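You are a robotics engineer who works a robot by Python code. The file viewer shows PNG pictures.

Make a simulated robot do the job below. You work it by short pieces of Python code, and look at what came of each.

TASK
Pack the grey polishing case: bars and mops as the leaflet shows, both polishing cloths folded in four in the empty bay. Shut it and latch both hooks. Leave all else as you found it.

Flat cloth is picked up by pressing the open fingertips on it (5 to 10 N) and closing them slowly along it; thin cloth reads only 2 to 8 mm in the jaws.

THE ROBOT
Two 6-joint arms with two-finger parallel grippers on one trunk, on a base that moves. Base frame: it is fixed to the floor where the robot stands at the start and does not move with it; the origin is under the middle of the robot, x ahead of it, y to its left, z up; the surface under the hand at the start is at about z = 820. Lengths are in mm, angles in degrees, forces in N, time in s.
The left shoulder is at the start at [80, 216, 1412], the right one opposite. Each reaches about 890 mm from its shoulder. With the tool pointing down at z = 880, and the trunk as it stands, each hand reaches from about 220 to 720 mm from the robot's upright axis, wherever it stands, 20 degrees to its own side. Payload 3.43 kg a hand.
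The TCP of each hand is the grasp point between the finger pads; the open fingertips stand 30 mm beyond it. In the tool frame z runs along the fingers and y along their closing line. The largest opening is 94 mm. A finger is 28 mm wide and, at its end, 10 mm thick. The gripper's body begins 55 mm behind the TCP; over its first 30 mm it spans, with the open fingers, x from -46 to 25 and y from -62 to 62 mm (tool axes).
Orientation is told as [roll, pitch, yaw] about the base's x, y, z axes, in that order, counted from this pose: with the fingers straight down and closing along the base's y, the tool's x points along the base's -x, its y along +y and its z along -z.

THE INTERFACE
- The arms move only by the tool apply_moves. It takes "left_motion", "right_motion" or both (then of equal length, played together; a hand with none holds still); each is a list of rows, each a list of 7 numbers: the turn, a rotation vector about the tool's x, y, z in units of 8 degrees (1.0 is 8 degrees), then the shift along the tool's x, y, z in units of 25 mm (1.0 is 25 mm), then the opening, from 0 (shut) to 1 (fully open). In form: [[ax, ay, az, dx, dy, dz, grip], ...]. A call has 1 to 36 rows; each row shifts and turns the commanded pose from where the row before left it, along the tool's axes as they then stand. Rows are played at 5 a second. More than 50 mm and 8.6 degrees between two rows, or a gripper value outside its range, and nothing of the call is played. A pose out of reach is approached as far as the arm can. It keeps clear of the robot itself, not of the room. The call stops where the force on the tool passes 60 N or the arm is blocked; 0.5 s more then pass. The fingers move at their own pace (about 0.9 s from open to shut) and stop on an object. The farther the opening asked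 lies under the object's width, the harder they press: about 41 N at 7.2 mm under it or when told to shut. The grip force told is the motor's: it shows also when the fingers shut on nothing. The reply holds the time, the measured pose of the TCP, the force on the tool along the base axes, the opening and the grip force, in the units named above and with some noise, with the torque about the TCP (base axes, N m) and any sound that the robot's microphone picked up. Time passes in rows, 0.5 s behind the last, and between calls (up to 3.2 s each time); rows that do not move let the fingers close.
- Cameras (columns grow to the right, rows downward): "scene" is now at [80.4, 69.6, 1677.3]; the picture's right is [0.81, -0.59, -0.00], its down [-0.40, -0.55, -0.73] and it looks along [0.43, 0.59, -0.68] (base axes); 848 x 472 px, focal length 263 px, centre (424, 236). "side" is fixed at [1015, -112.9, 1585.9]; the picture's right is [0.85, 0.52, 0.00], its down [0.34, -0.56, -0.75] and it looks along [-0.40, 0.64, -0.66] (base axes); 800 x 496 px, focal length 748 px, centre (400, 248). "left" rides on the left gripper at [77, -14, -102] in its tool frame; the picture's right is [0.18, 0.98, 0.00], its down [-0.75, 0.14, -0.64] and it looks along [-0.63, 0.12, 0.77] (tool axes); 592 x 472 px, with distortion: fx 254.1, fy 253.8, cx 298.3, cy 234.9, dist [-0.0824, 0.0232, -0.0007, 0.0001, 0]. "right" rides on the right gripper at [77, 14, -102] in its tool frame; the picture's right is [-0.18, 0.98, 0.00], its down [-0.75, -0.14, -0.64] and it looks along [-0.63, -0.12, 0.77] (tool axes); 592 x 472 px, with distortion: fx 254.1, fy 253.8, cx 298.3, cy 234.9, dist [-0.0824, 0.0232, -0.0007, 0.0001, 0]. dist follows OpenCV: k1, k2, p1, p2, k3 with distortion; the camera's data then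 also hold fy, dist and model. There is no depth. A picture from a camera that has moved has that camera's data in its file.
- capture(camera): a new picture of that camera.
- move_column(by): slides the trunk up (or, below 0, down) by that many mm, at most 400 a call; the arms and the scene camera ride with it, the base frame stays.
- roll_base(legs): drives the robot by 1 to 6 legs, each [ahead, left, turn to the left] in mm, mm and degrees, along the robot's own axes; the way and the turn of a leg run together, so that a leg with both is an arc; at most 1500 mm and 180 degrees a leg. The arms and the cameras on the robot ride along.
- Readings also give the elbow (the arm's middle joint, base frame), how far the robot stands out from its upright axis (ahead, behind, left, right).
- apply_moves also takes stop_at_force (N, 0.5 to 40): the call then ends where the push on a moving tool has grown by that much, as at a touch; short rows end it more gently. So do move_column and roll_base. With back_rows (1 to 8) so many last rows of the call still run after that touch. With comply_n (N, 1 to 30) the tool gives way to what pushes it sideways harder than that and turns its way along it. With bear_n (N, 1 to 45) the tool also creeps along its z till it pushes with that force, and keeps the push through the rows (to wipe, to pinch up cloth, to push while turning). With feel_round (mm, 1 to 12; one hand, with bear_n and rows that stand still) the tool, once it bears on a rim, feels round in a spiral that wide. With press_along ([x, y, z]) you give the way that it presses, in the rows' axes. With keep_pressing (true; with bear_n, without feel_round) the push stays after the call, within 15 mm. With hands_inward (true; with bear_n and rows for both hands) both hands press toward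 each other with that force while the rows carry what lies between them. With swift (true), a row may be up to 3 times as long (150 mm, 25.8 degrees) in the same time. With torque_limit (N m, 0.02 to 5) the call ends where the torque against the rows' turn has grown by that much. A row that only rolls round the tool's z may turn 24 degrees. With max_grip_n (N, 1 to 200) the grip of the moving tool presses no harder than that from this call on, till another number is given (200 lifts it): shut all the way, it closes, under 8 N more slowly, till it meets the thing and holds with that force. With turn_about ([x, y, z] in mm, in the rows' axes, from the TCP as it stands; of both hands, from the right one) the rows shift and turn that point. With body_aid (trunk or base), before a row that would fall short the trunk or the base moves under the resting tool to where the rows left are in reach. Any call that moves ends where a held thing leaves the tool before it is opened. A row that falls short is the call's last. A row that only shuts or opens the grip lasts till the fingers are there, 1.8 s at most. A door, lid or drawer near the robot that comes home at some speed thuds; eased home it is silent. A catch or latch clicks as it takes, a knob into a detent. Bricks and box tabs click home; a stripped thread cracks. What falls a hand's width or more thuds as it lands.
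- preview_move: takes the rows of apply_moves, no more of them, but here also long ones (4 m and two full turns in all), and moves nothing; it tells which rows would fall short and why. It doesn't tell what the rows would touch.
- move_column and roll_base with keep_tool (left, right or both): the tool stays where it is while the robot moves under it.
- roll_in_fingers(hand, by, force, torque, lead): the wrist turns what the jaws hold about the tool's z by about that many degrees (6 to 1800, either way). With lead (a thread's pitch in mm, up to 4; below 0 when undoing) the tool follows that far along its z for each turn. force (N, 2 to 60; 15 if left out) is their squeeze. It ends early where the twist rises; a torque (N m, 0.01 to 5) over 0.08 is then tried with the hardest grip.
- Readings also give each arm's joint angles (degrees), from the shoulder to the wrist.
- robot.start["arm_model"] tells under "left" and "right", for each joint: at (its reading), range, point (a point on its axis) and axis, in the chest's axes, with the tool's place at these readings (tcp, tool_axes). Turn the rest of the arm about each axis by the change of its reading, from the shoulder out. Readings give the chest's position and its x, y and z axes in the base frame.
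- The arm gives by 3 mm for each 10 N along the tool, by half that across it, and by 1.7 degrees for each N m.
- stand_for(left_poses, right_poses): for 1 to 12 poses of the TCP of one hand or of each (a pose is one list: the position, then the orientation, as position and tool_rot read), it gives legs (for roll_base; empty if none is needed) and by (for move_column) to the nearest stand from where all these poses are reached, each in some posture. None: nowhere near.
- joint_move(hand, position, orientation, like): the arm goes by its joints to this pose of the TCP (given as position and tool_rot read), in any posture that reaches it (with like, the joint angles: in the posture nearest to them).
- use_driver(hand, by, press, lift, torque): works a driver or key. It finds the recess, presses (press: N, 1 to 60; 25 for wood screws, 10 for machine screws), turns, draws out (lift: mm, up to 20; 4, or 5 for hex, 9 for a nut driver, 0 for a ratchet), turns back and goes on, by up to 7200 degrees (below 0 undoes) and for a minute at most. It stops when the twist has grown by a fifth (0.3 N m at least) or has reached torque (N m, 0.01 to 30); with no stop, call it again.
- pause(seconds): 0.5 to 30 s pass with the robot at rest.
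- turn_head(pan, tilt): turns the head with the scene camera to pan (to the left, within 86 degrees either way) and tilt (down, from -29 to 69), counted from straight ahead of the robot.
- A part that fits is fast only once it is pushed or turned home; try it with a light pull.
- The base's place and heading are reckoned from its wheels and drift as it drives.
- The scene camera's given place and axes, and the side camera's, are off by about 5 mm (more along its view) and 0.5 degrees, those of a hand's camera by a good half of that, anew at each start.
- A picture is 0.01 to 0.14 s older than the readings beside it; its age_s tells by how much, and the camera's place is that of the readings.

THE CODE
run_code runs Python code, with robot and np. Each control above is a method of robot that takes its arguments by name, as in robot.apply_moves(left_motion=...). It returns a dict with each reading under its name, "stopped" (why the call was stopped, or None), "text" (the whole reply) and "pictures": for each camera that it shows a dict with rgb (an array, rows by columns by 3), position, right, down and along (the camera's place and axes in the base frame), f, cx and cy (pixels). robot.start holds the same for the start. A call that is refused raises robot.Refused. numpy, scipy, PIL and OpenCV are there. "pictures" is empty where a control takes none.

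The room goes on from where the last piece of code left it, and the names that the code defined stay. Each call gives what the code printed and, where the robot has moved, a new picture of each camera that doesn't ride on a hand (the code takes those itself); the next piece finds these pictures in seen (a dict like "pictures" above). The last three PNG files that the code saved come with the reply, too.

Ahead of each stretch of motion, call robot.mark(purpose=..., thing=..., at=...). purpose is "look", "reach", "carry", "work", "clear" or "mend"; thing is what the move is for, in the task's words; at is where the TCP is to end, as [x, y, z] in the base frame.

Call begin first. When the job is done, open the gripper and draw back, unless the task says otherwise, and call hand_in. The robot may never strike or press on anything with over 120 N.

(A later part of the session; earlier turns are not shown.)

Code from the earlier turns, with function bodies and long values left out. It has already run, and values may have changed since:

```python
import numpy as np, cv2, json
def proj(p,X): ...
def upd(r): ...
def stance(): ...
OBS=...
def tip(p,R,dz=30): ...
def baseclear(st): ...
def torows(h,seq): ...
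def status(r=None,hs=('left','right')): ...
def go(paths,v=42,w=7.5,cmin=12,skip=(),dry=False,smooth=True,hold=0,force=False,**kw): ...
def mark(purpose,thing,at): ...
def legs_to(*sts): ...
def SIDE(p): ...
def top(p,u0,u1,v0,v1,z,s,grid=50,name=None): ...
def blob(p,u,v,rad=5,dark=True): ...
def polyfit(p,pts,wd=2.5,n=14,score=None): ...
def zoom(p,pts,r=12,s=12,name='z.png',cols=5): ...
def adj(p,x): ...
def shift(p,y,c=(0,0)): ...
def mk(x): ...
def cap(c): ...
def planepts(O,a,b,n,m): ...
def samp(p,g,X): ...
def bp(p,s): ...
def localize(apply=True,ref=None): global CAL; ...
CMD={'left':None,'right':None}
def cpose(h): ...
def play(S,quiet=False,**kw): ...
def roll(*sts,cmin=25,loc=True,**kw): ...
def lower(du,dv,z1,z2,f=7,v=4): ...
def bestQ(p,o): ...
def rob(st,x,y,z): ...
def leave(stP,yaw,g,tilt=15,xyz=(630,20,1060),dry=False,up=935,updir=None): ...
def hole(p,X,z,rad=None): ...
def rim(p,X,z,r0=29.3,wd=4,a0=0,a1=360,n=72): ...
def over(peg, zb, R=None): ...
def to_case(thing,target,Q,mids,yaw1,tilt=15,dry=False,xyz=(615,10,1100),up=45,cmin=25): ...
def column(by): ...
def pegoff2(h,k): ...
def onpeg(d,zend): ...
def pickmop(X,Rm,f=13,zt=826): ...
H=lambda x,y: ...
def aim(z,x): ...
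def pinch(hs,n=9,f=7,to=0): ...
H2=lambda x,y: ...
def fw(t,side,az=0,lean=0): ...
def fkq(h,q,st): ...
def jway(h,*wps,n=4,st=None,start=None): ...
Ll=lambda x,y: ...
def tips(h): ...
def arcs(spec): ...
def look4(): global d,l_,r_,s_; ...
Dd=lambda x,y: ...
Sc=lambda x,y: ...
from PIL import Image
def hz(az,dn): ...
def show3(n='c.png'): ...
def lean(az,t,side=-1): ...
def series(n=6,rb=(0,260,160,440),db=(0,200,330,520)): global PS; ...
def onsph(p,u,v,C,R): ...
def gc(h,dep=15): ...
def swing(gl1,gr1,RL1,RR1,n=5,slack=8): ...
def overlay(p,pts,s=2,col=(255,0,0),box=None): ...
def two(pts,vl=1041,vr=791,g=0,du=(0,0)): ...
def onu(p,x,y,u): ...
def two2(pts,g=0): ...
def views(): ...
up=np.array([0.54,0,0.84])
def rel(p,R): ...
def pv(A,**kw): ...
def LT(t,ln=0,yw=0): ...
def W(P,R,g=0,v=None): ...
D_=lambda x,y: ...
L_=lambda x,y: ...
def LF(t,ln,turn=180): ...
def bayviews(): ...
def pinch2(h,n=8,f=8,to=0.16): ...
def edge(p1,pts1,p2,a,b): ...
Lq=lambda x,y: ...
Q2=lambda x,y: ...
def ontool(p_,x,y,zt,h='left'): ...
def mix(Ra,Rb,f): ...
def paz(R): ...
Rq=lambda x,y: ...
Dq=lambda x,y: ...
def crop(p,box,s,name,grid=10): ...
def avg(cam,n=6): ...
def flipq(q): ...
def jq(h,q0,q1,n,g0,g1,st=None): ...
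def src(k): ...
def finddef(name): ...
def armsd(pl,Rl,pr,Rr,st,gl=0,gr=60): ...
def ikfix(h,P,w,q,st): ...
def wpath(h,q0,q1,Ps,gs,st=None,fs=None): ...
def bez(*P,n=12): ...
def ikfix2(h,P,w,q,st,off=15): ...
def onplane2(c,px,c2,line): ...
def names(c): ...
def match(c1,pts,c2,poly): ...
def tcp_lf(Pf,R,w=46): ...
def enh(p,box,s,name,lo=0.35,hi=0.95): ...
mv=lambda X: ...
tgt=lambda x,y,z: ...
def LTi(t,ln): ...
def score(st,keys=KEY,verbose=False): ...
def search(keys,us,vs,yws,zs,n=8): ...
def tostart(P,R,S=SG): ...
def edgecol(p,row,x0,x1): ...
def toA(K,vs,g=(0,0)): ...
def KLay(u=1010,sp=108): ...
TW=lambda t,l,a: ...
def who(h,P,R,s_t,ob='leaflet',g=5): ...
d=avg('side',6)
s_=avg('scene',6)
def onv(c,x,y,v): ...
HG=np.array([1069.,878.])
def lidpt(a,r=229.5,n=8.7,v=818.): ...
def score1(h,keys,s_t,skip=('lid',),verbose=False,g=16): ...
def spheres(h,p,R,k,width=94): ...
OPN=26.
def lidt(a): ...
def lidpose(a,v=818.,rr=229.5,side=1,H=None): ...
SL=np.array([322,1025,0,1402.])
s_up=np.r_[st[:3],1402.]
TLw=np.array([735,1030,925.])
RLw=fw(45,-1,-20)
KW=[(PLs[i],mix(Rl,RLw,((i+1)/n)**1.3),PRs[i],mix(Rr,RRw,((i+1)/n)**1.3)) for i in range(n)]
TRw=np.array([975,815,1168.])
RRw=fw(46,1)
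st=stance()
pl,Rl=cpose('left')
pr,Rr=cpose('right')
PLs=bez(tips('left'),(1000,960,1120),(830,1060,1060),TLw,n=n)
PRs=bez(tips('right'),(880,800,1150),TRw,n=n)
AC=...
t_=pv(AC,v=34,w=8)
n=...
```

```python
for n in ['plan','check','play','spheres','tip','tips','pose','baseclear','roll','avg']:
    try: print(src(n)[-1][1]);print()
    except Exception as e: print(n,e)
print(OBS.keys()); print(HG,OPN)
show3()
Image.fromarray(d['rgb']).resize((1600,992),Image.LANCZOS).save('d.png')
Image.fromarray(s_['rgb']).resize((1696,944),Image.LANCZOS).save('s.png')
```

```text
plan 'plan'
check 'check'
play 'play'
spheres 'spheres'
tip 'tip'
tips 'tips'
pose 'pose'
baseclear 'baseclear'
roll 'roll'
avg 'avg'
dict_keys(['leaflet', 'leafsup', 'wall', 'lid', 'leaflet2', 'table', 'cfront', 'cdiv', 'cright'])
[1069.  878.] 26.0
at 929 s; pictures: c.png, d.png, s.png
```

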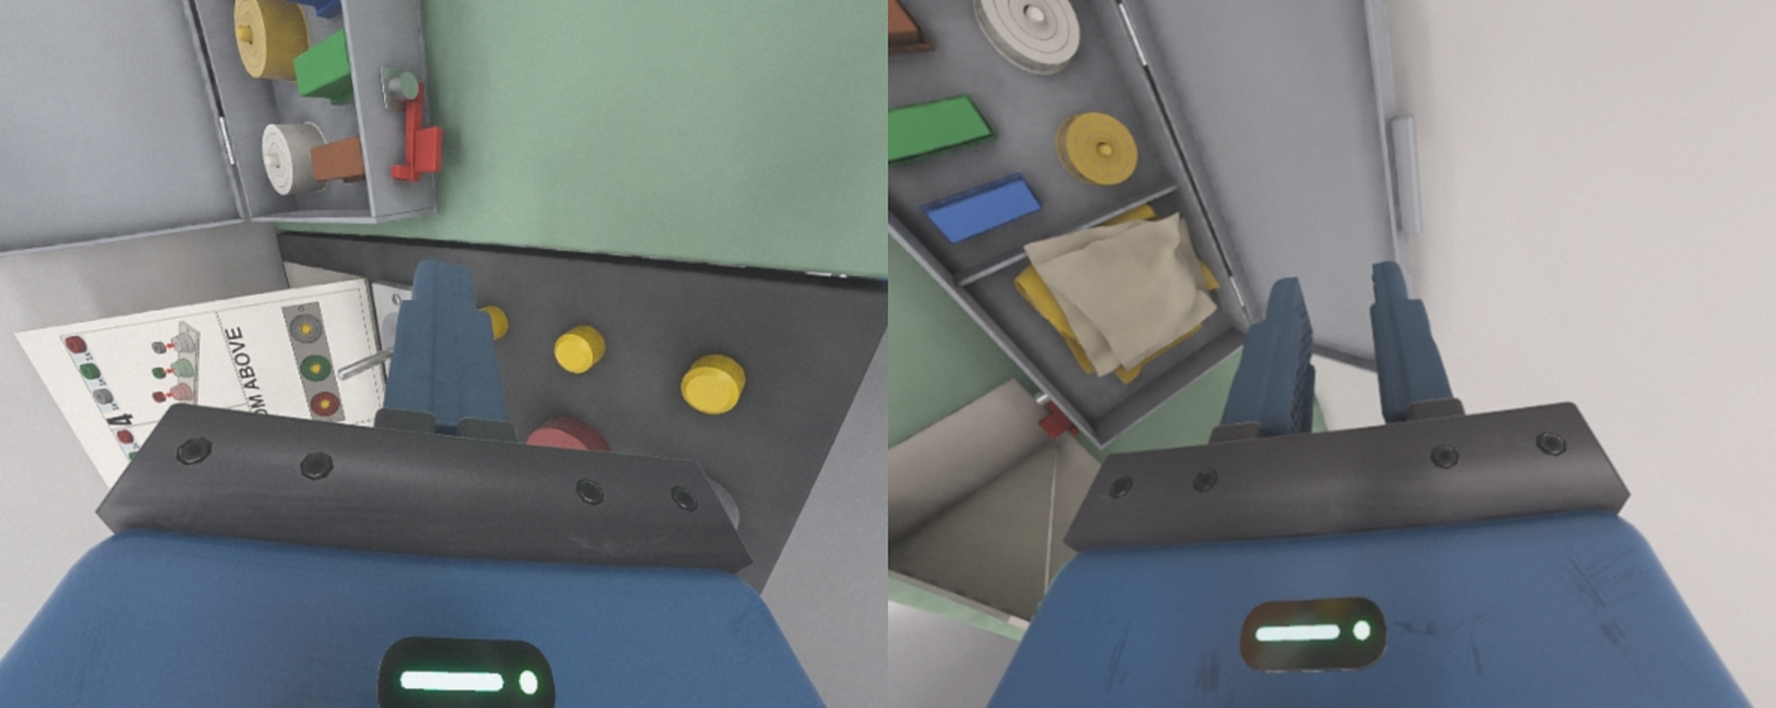

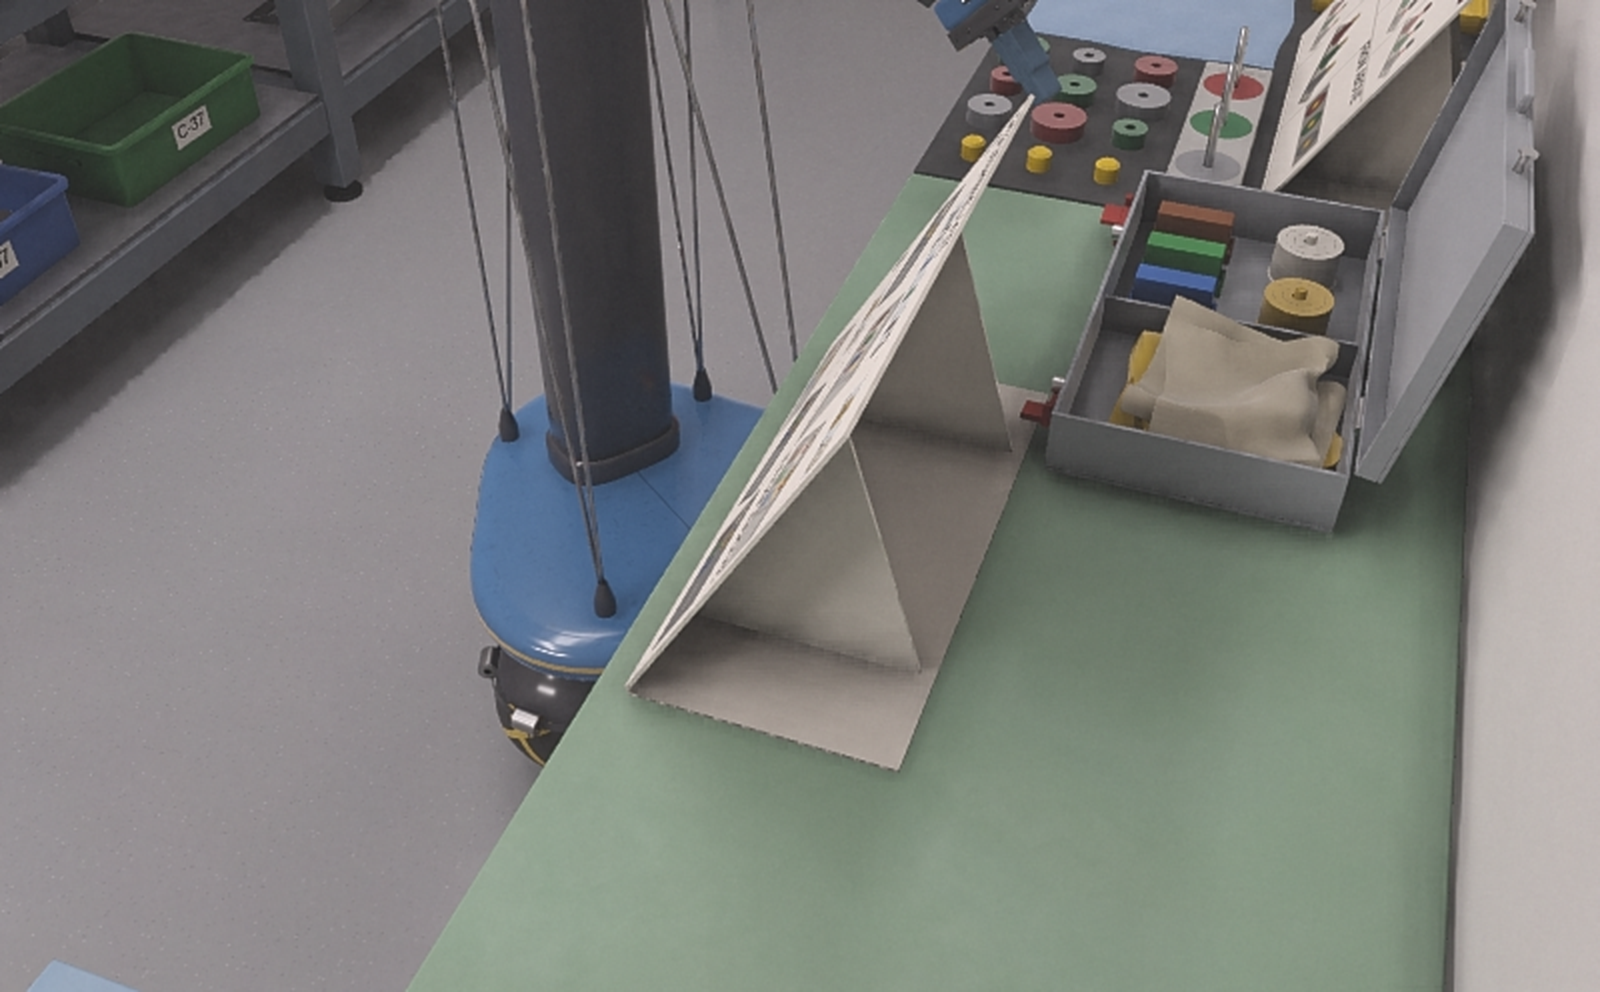

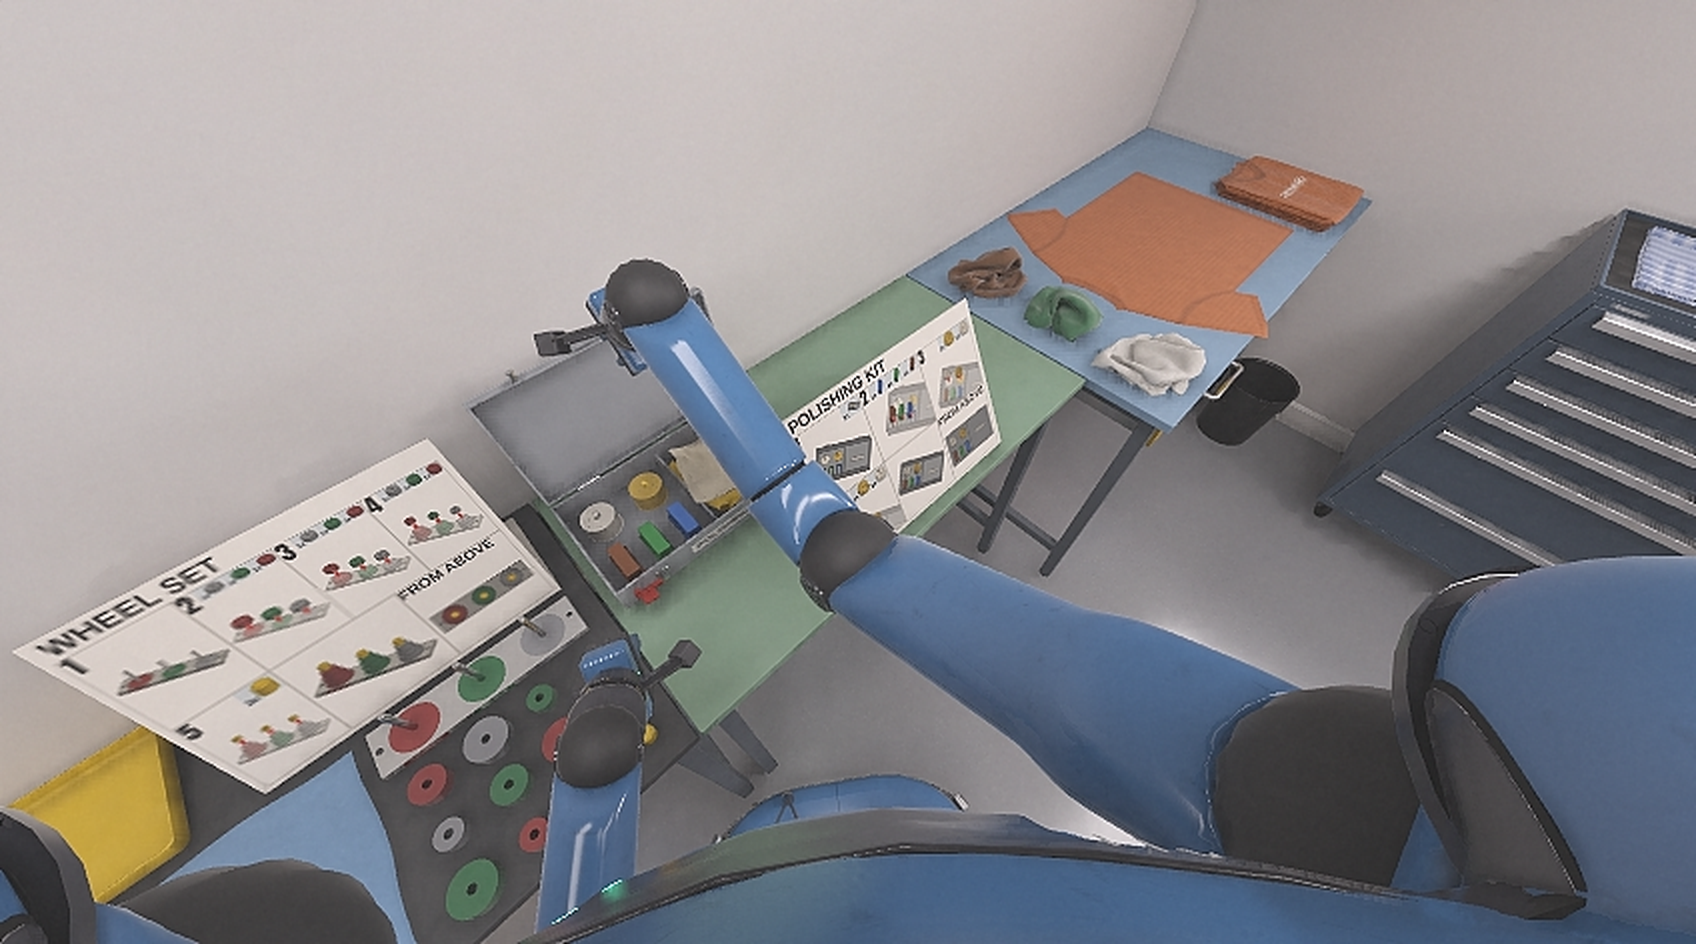

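```python
lA=avg('left',4);rA=avg('right',4);dA=avg('side',4)
print(SL,legs_to(SL),baseclear(SL) if True else '')
mark('reach','lid of the polishing case',tip(lidpose(100)[0],lidpose(100)[1]))
r=upd(robot.roll_base(legs=legs_to(SL),keep_tool='both'))
CMD['left']=None;CMD['right']=None
status(r)
y=localize()
print(stance(),tips('left'),tips('right'))
show3()
Image.fromarray(s_['rgb']).resize((1696,944),Image.LANCZOS).save('s.png')
```

```text
[ 322. 1025.    0. 1402.] [[51.235794125105876, 1.8885476148752418, 35.03951952205719]] 45.0
left [ 714.5 1052.3  946.3] [-45.3   0.2  72.8] w 0.0 g 31.7 F [-0.2 -0.3  1.9]
right [ 962.8  841.3 1189.2] [ 46.2   0.3 -87.4] w 27.4 g 0.1 F [ 1.7 -0.7 -1.5]
t 934.5 stopped None stance [ 323.6 1025.2    2.4 1399.1]
  > stops so far: 1
drift [0.9, -1.51, -0.73] corr 0.77
[ 324.5 1023.7    1.6 1399.1] [ 736.  1039.2  925.2] [ 982.9  832.4 1168.4]
at 934 s; pictures: scene, side, c.png, s.png
```

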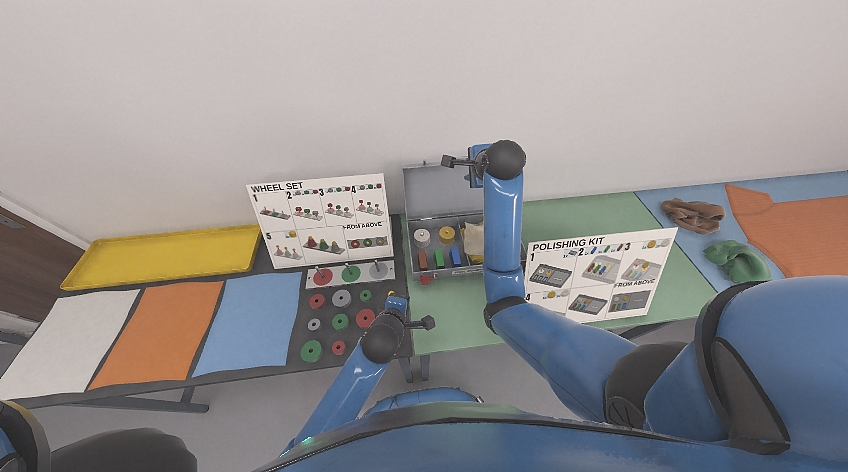

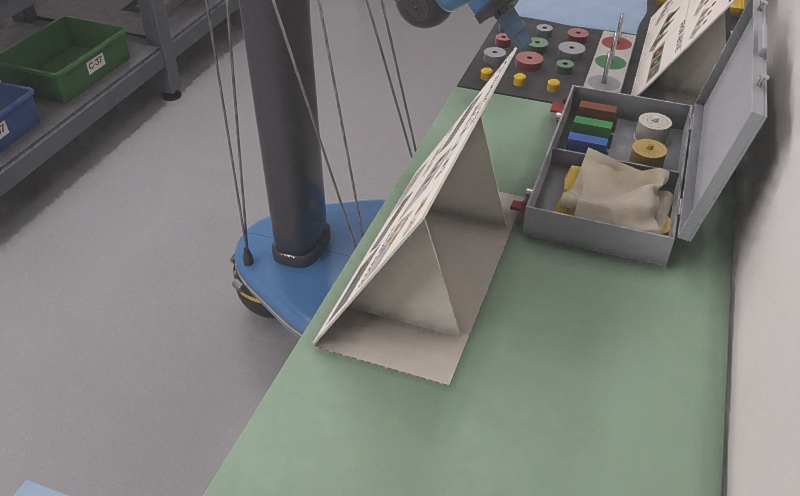

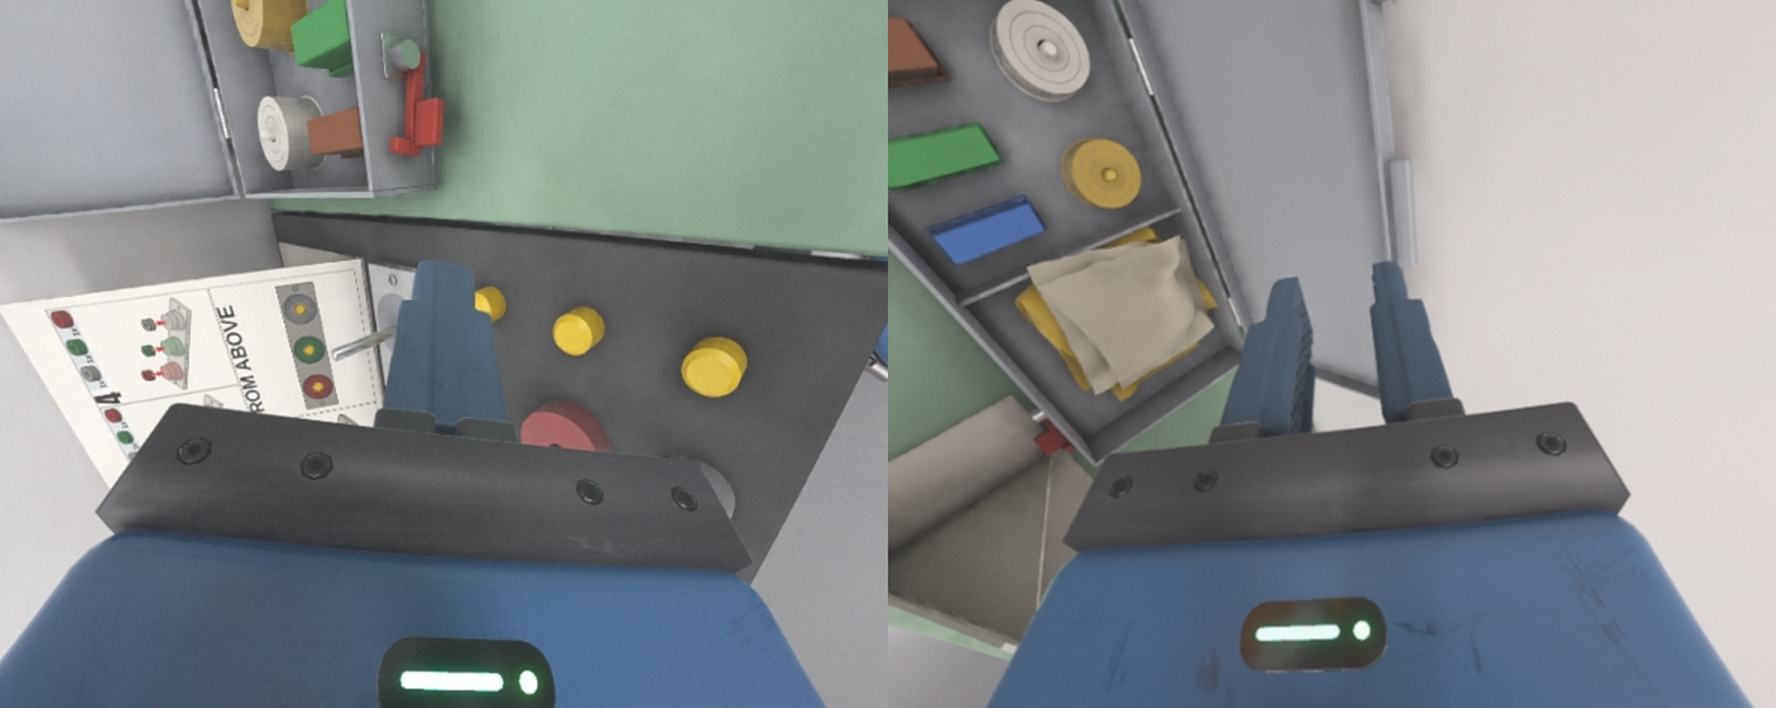

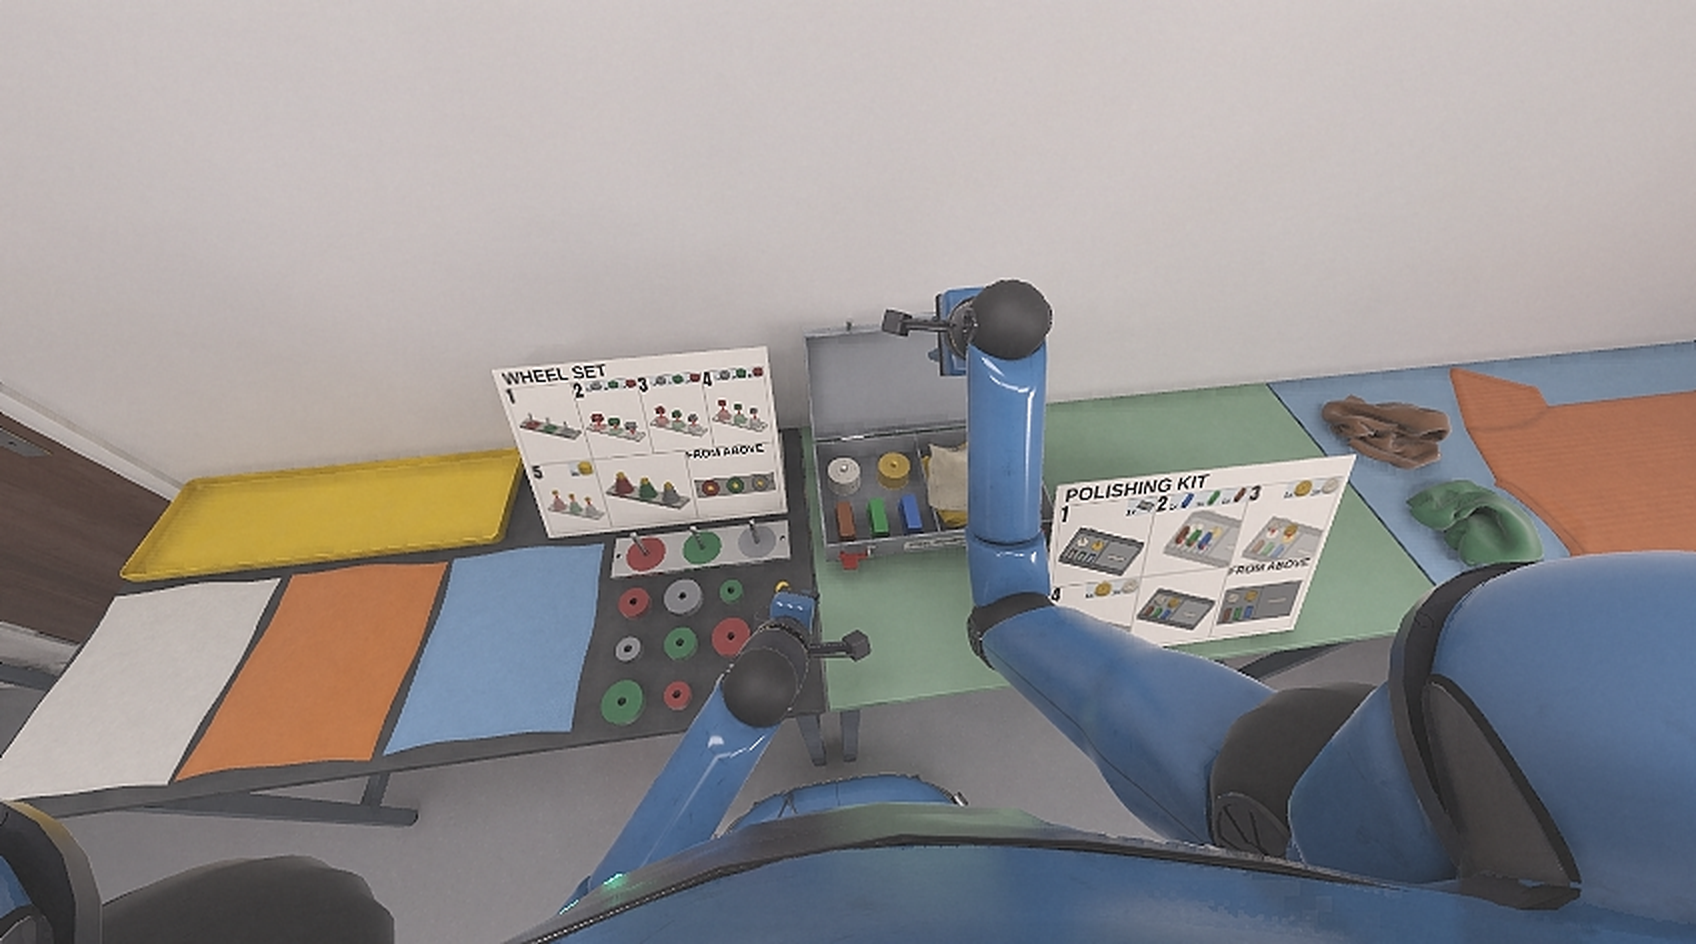

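```python
from PIL import ImageDraw
def ovl(p,box,s,name,lines,pts=()):
    x0,y0,x1,y1=box
    a=p['rgb'][y0:y1,x0:x1].astype(float)
    lo,hi=np.percentile(a,1),np.percentile(a,99.7)
    a=np.clip((a-lo)/(hi-lo),0,1)*255
    im=Image.fromarray(a.astype(np.uint8)).resize(((x1-x0)*s,(y1-y0)*s),Image.BICUBIC)
    dr=ImageDraw.Draw(im)
    for Ln,c in lines:
        Ln=np.array(Ln,float);Q=np.concatenate([np.linspace(Ln[i],Ln[i+1],12) for i in range(len(Ln)-1)])
        uv=(proj(p,Q)-[x0,y0]+.5)*s
        dr.line([tuple(q) for q in uv],fill=c,width=1)
    for P,c in pts:
        q=(proj(p,P)[0]-[x0,y0]+.5)*s;dr.ellipse([q[0]-3,q[1]-3,q[0]+3,q[1]+3],outline=c)
    for x in range((x0//10+1)*10,x1,10):
        dr.line([((x-x0+.5)*s,0),((x-x0+.5)*s,6)],fill=(255,0,0))
        if x%20==0: dr.text(((x-x0+.5)*s+2,6),str(x),fill=(255,0,0))
    for y in range((y0//10+1)*10,y1,10):
        dr.line([(0,(y-y0+.5)*s),(6,(y-y0+.5)*s)],fill=(255,0,0))
        if y%20==0: dr.text((8,(y-y0+.5)*s-4),str(y),fill=(255,0,0))
    if name: im.save(name)
    return im
def lidlines(a):
    L=[]
    for n in (0,18.6):
        L.append(([lidpt(a,0,n,618),lidpt(a,226.5,n,618),lidpt(a,226.5,n,1019),lidpt(a,0,n,1019)],(255,255,0)))
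    for n in (5.7,11.7):
        L.append(([lidpt(a,227,n,779),lidpt(a,239,n,779),lidpt(a,239,n,858),lidpt(a,227,n,858)],(255,0,0)))
    return L
rim=([(843,618,877),(1065,618,877),(1065,1019,877),(843,1019,877),(843,618,877)],(0,255,255))
rB=avg('right',4);lB=avg('left',4)
ovl(rB,(0,0,420,330),4,'a.png',lidlines(99.8)+[rim])
ovl(rA,(0,0,420,330),4,'b.png',lidlines(99.8)+[rim])
ovl(lB,(100,0,360,180),6,'c.png',lidlines(99.8)+[rim,([(843,1019,877),(843,1019,820),(843,618,820)],(0,255,255))])
```

```text
at 934 s; pictures: a.png, b.png, c.png
```

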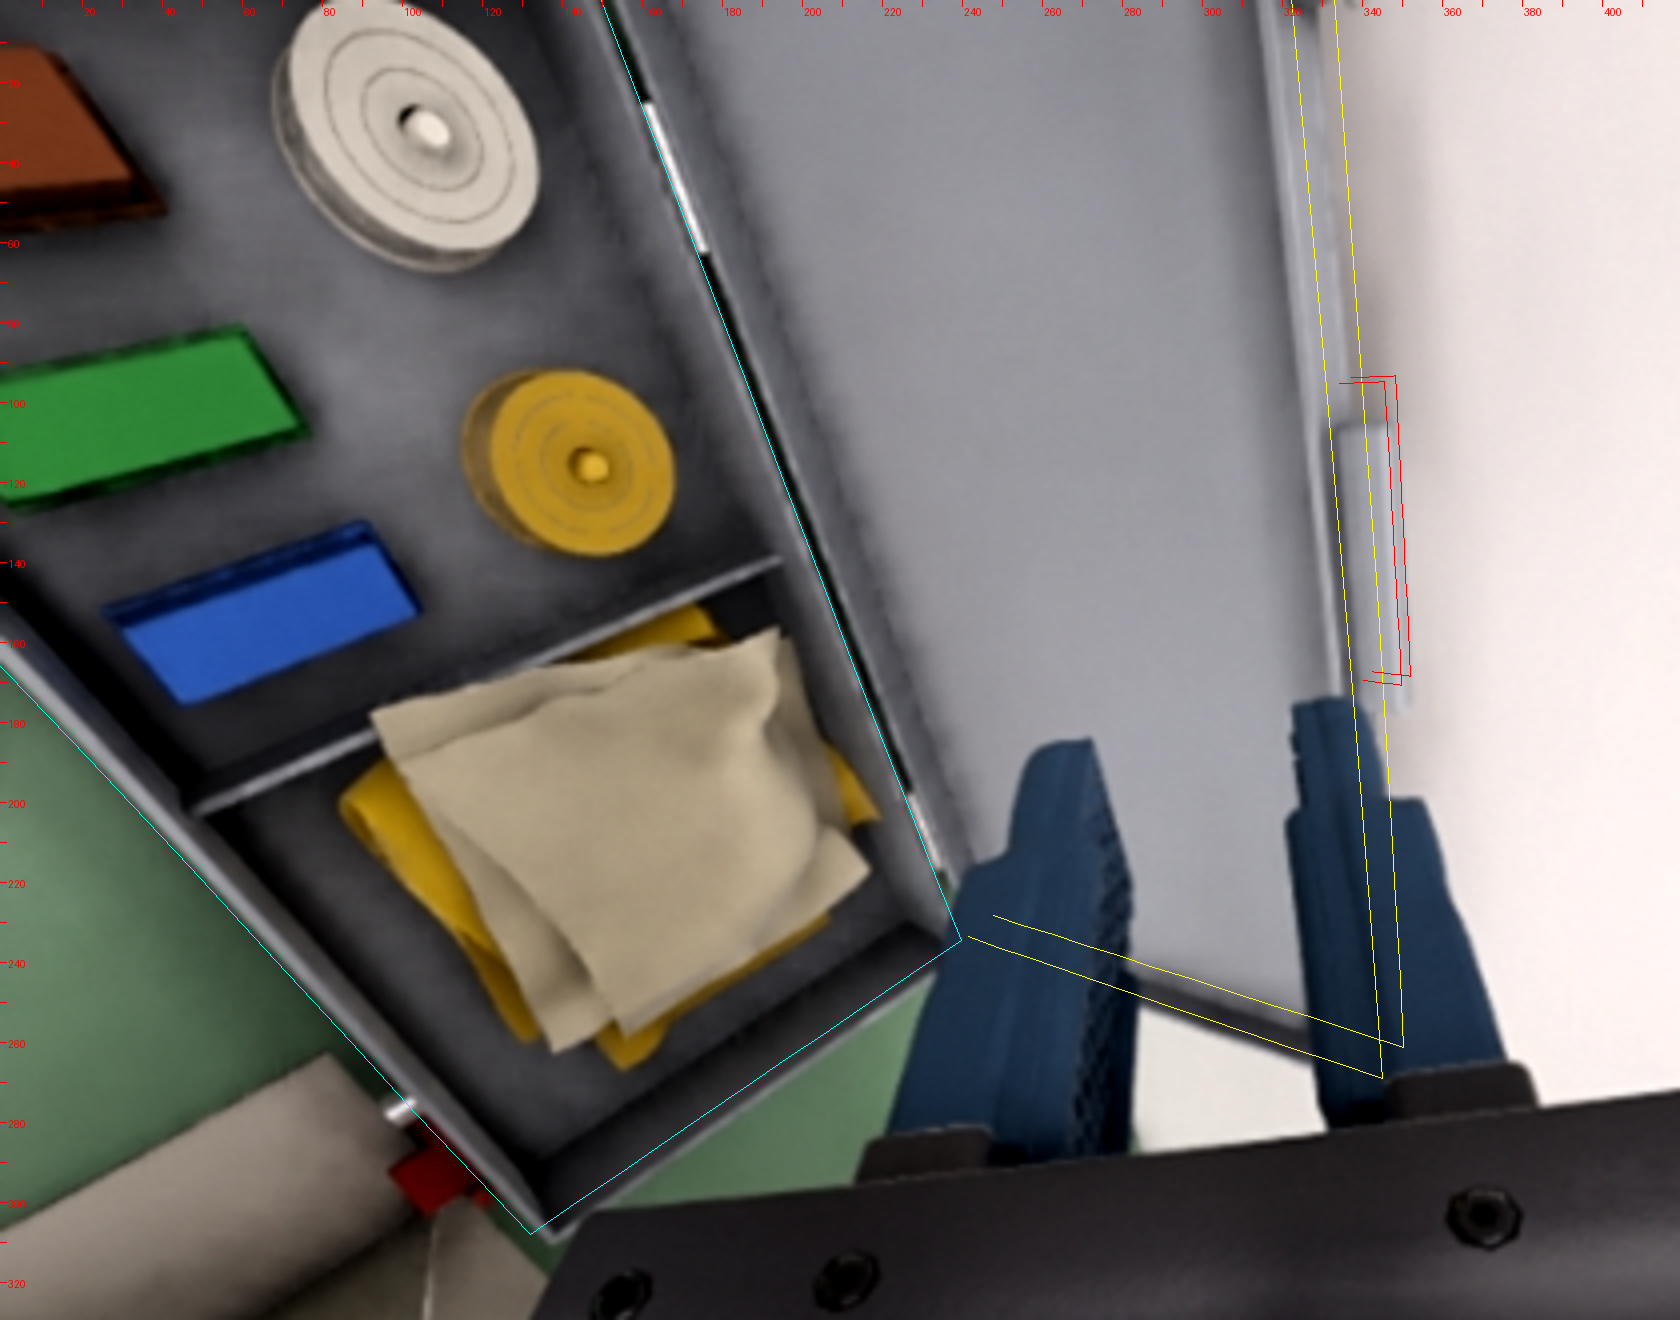

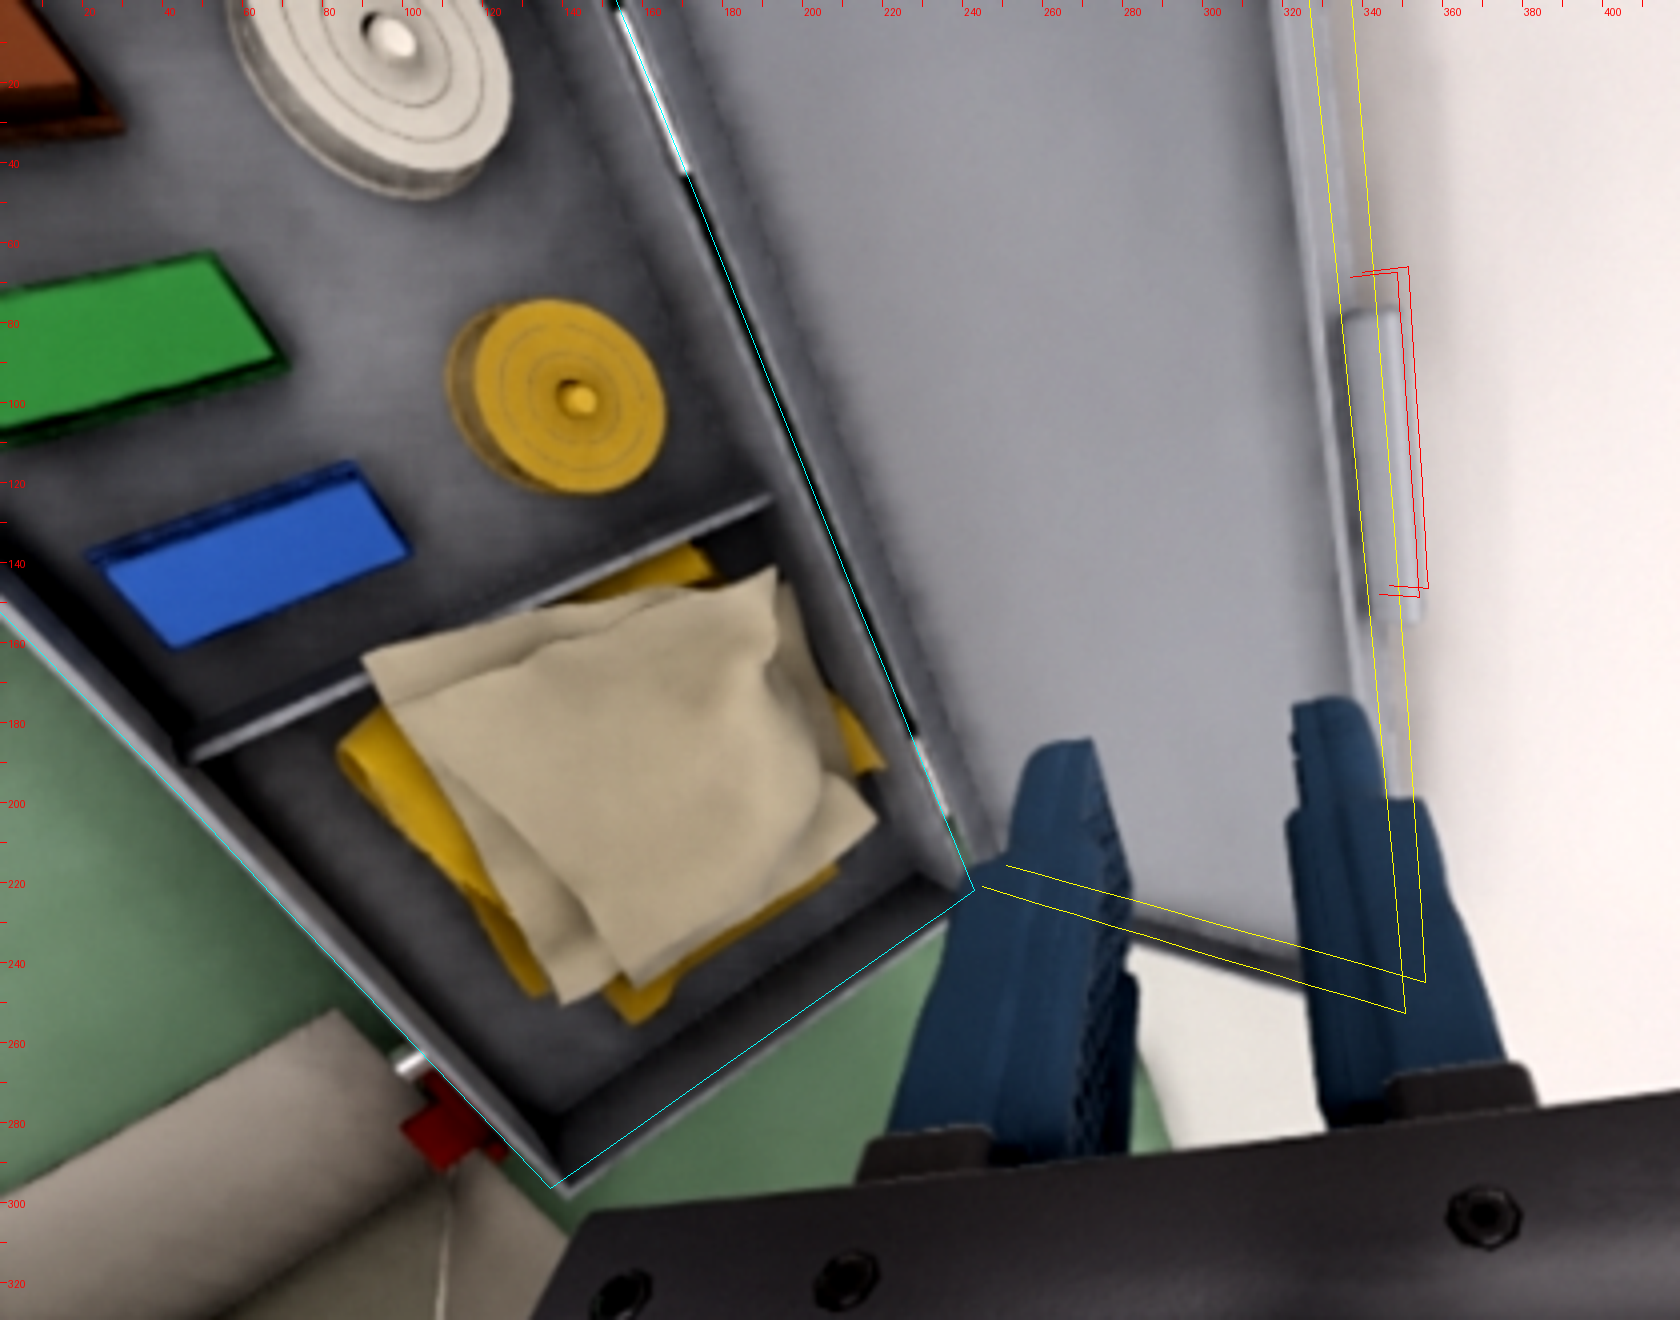

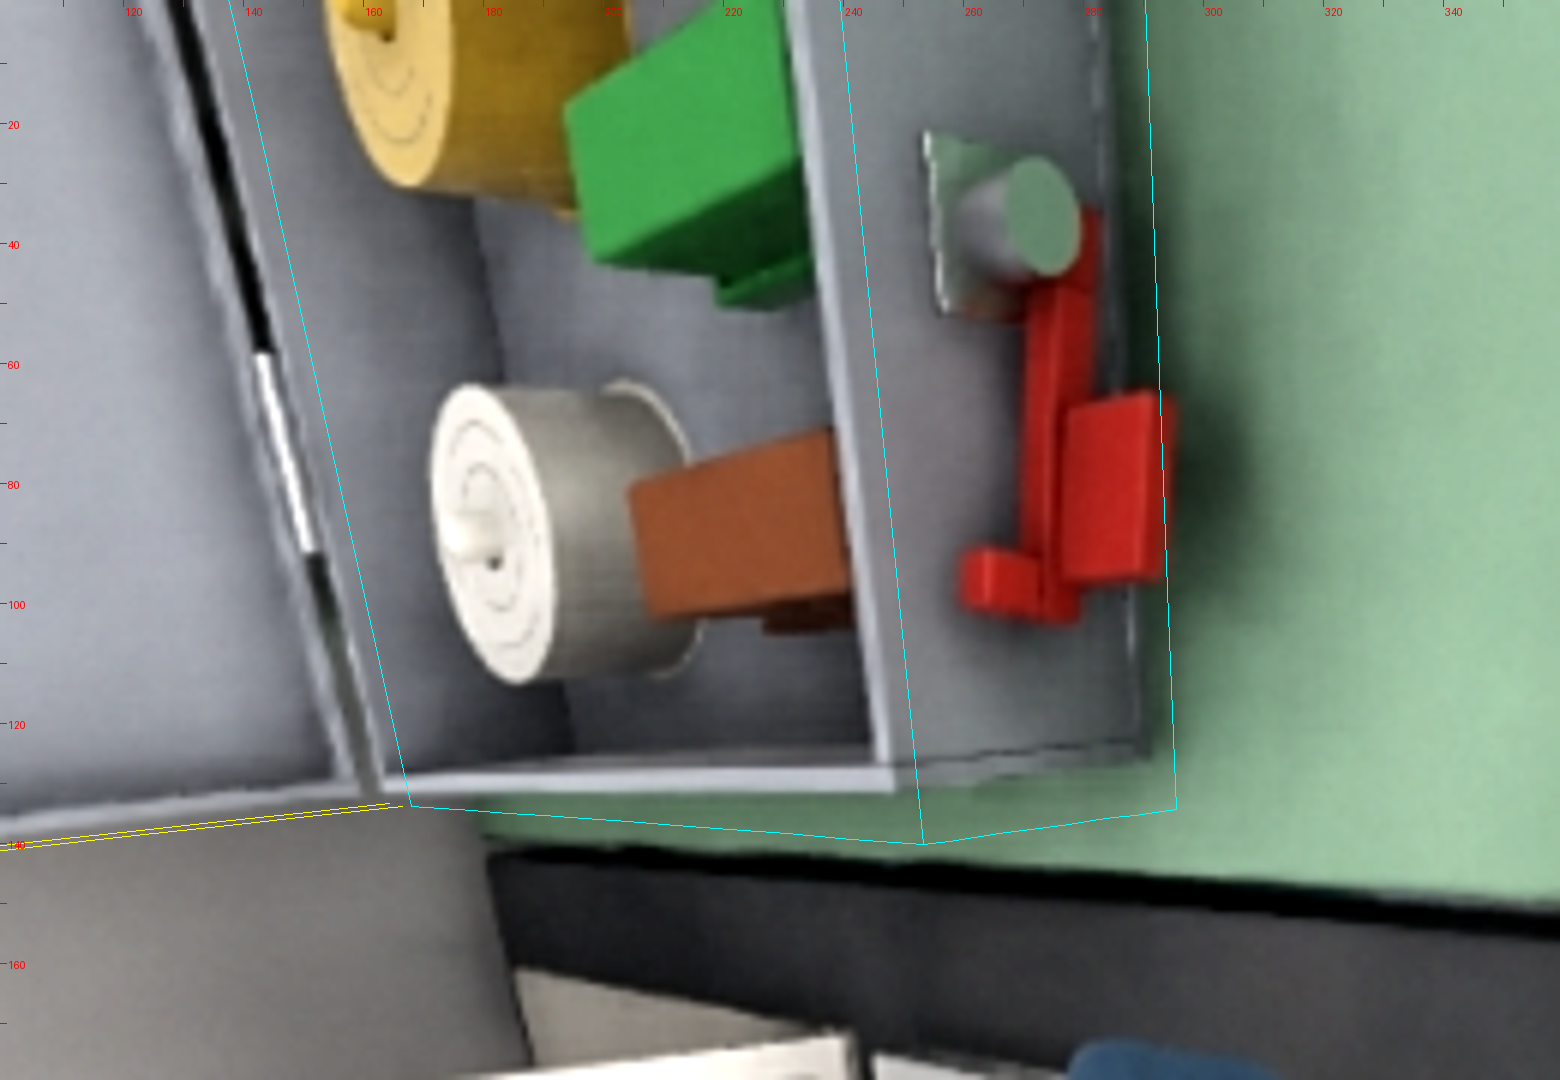

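```python
P100,R100=lidpose(100,v=809)
pre=P100+[-6,0,40]
print(P100,pre)
print(score1('right',[(pre,R100)]+[lidpose(a,v=809) for a in (100,85,70,50,30,10,0)],stance(),skip=('lid',),verbose=True,g=27))
A={'right':[W((1060,818,1160),fw(28,1),0.28),W(pre,R100,0.28)]}
S=go(A,v=30,dry=True,skip=('lid',))
print(len(S['right']))
print(pv(A,v=30))
```

```text
[1108.9  809.  1099. ] [1102.9  809.  1139. ]
[1103.  809. 1139.] [   2.   59.    0.   61.    0. -102.   90.] 625 {'wall': 36}
[1109.  809. 1099.] [  2.  57.   0.  57.   0. -96.  90.] 634 {'wall': 30}
[1049.  809. 1105.] [   2.   47.    0.   79.    0. -108.   90.] 574 {}
[1004.  809. 1099.] [   2.   34.    0.   99.    0. -108.   90.] 499 {}
[ 936.  809. 1066.] [  2.  12.   0. 121.   0. -92.  90.] 402 {}
[ 880.  809. 1007.] [  2. -10.   0. 126.   0. -61.  90.] 378 {}
[849. 809. 932.] [  2. -21.   0. 115.   1. -30.  89.] 430 {'cfront': 32, 'cdiv': 33}
[844. 809. 892.] [  2. -21.   0. 105.   1. -16.  89.] 472 {'cfront': 4, 'cdiv': 6}
13.74268538629687
check {'right': {'rows': 7, 'clear': (36, 'wall', 6), 'D': 625, 'bad': []}}
7
every row is in reach
at 934 s; pictures: scene, side
```

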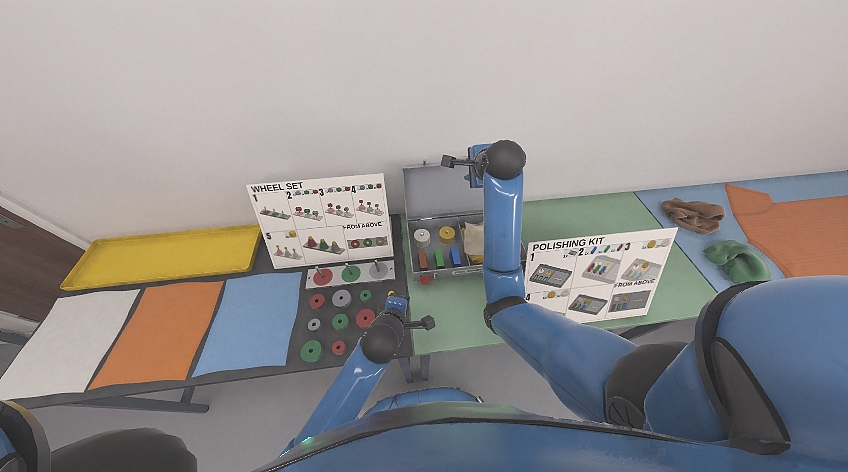

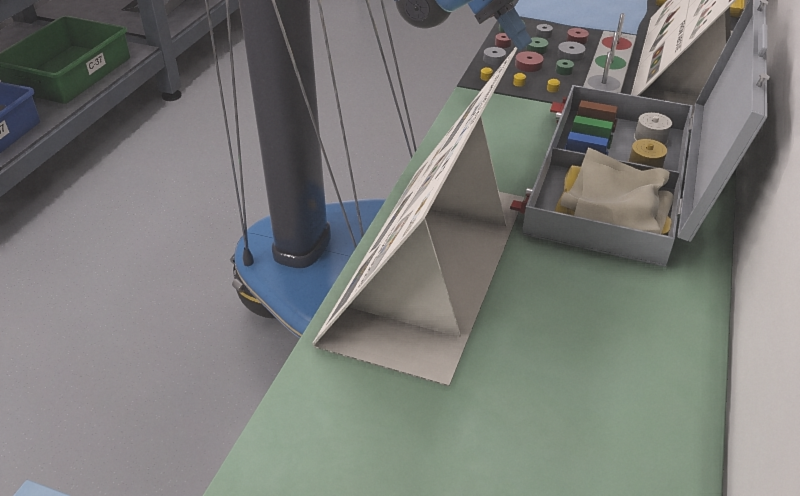

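```python
r=go(A,v=30,skip=('lid',))
rC=avg('right',4);dC=avg('side',4)
print(tips('right'))
ovl(rC,(100,0,460,330),4,'a.png',lidlines(99.8)+[rim])
ovl(dC,(640,0,800,130),8,'b.png',lidlines(99.8)+[rim])
```

```text
right [1094.7  810.2 1167.4] [ 17.1  -0.1 -90. ] w 27.4 g 0.1 F [ 1.4 -2.2 -1.9]
t 937.0 stopped None stance [ 324.9 1023.7    1.6 1399.1]
  > right joints allow a turn about the tool's z of: [80.0, -260.0]
  > stops so far: 1
[1102.9  809.  1139. ]
at 937 s; pictures: scene, side, a.png, b.png
```

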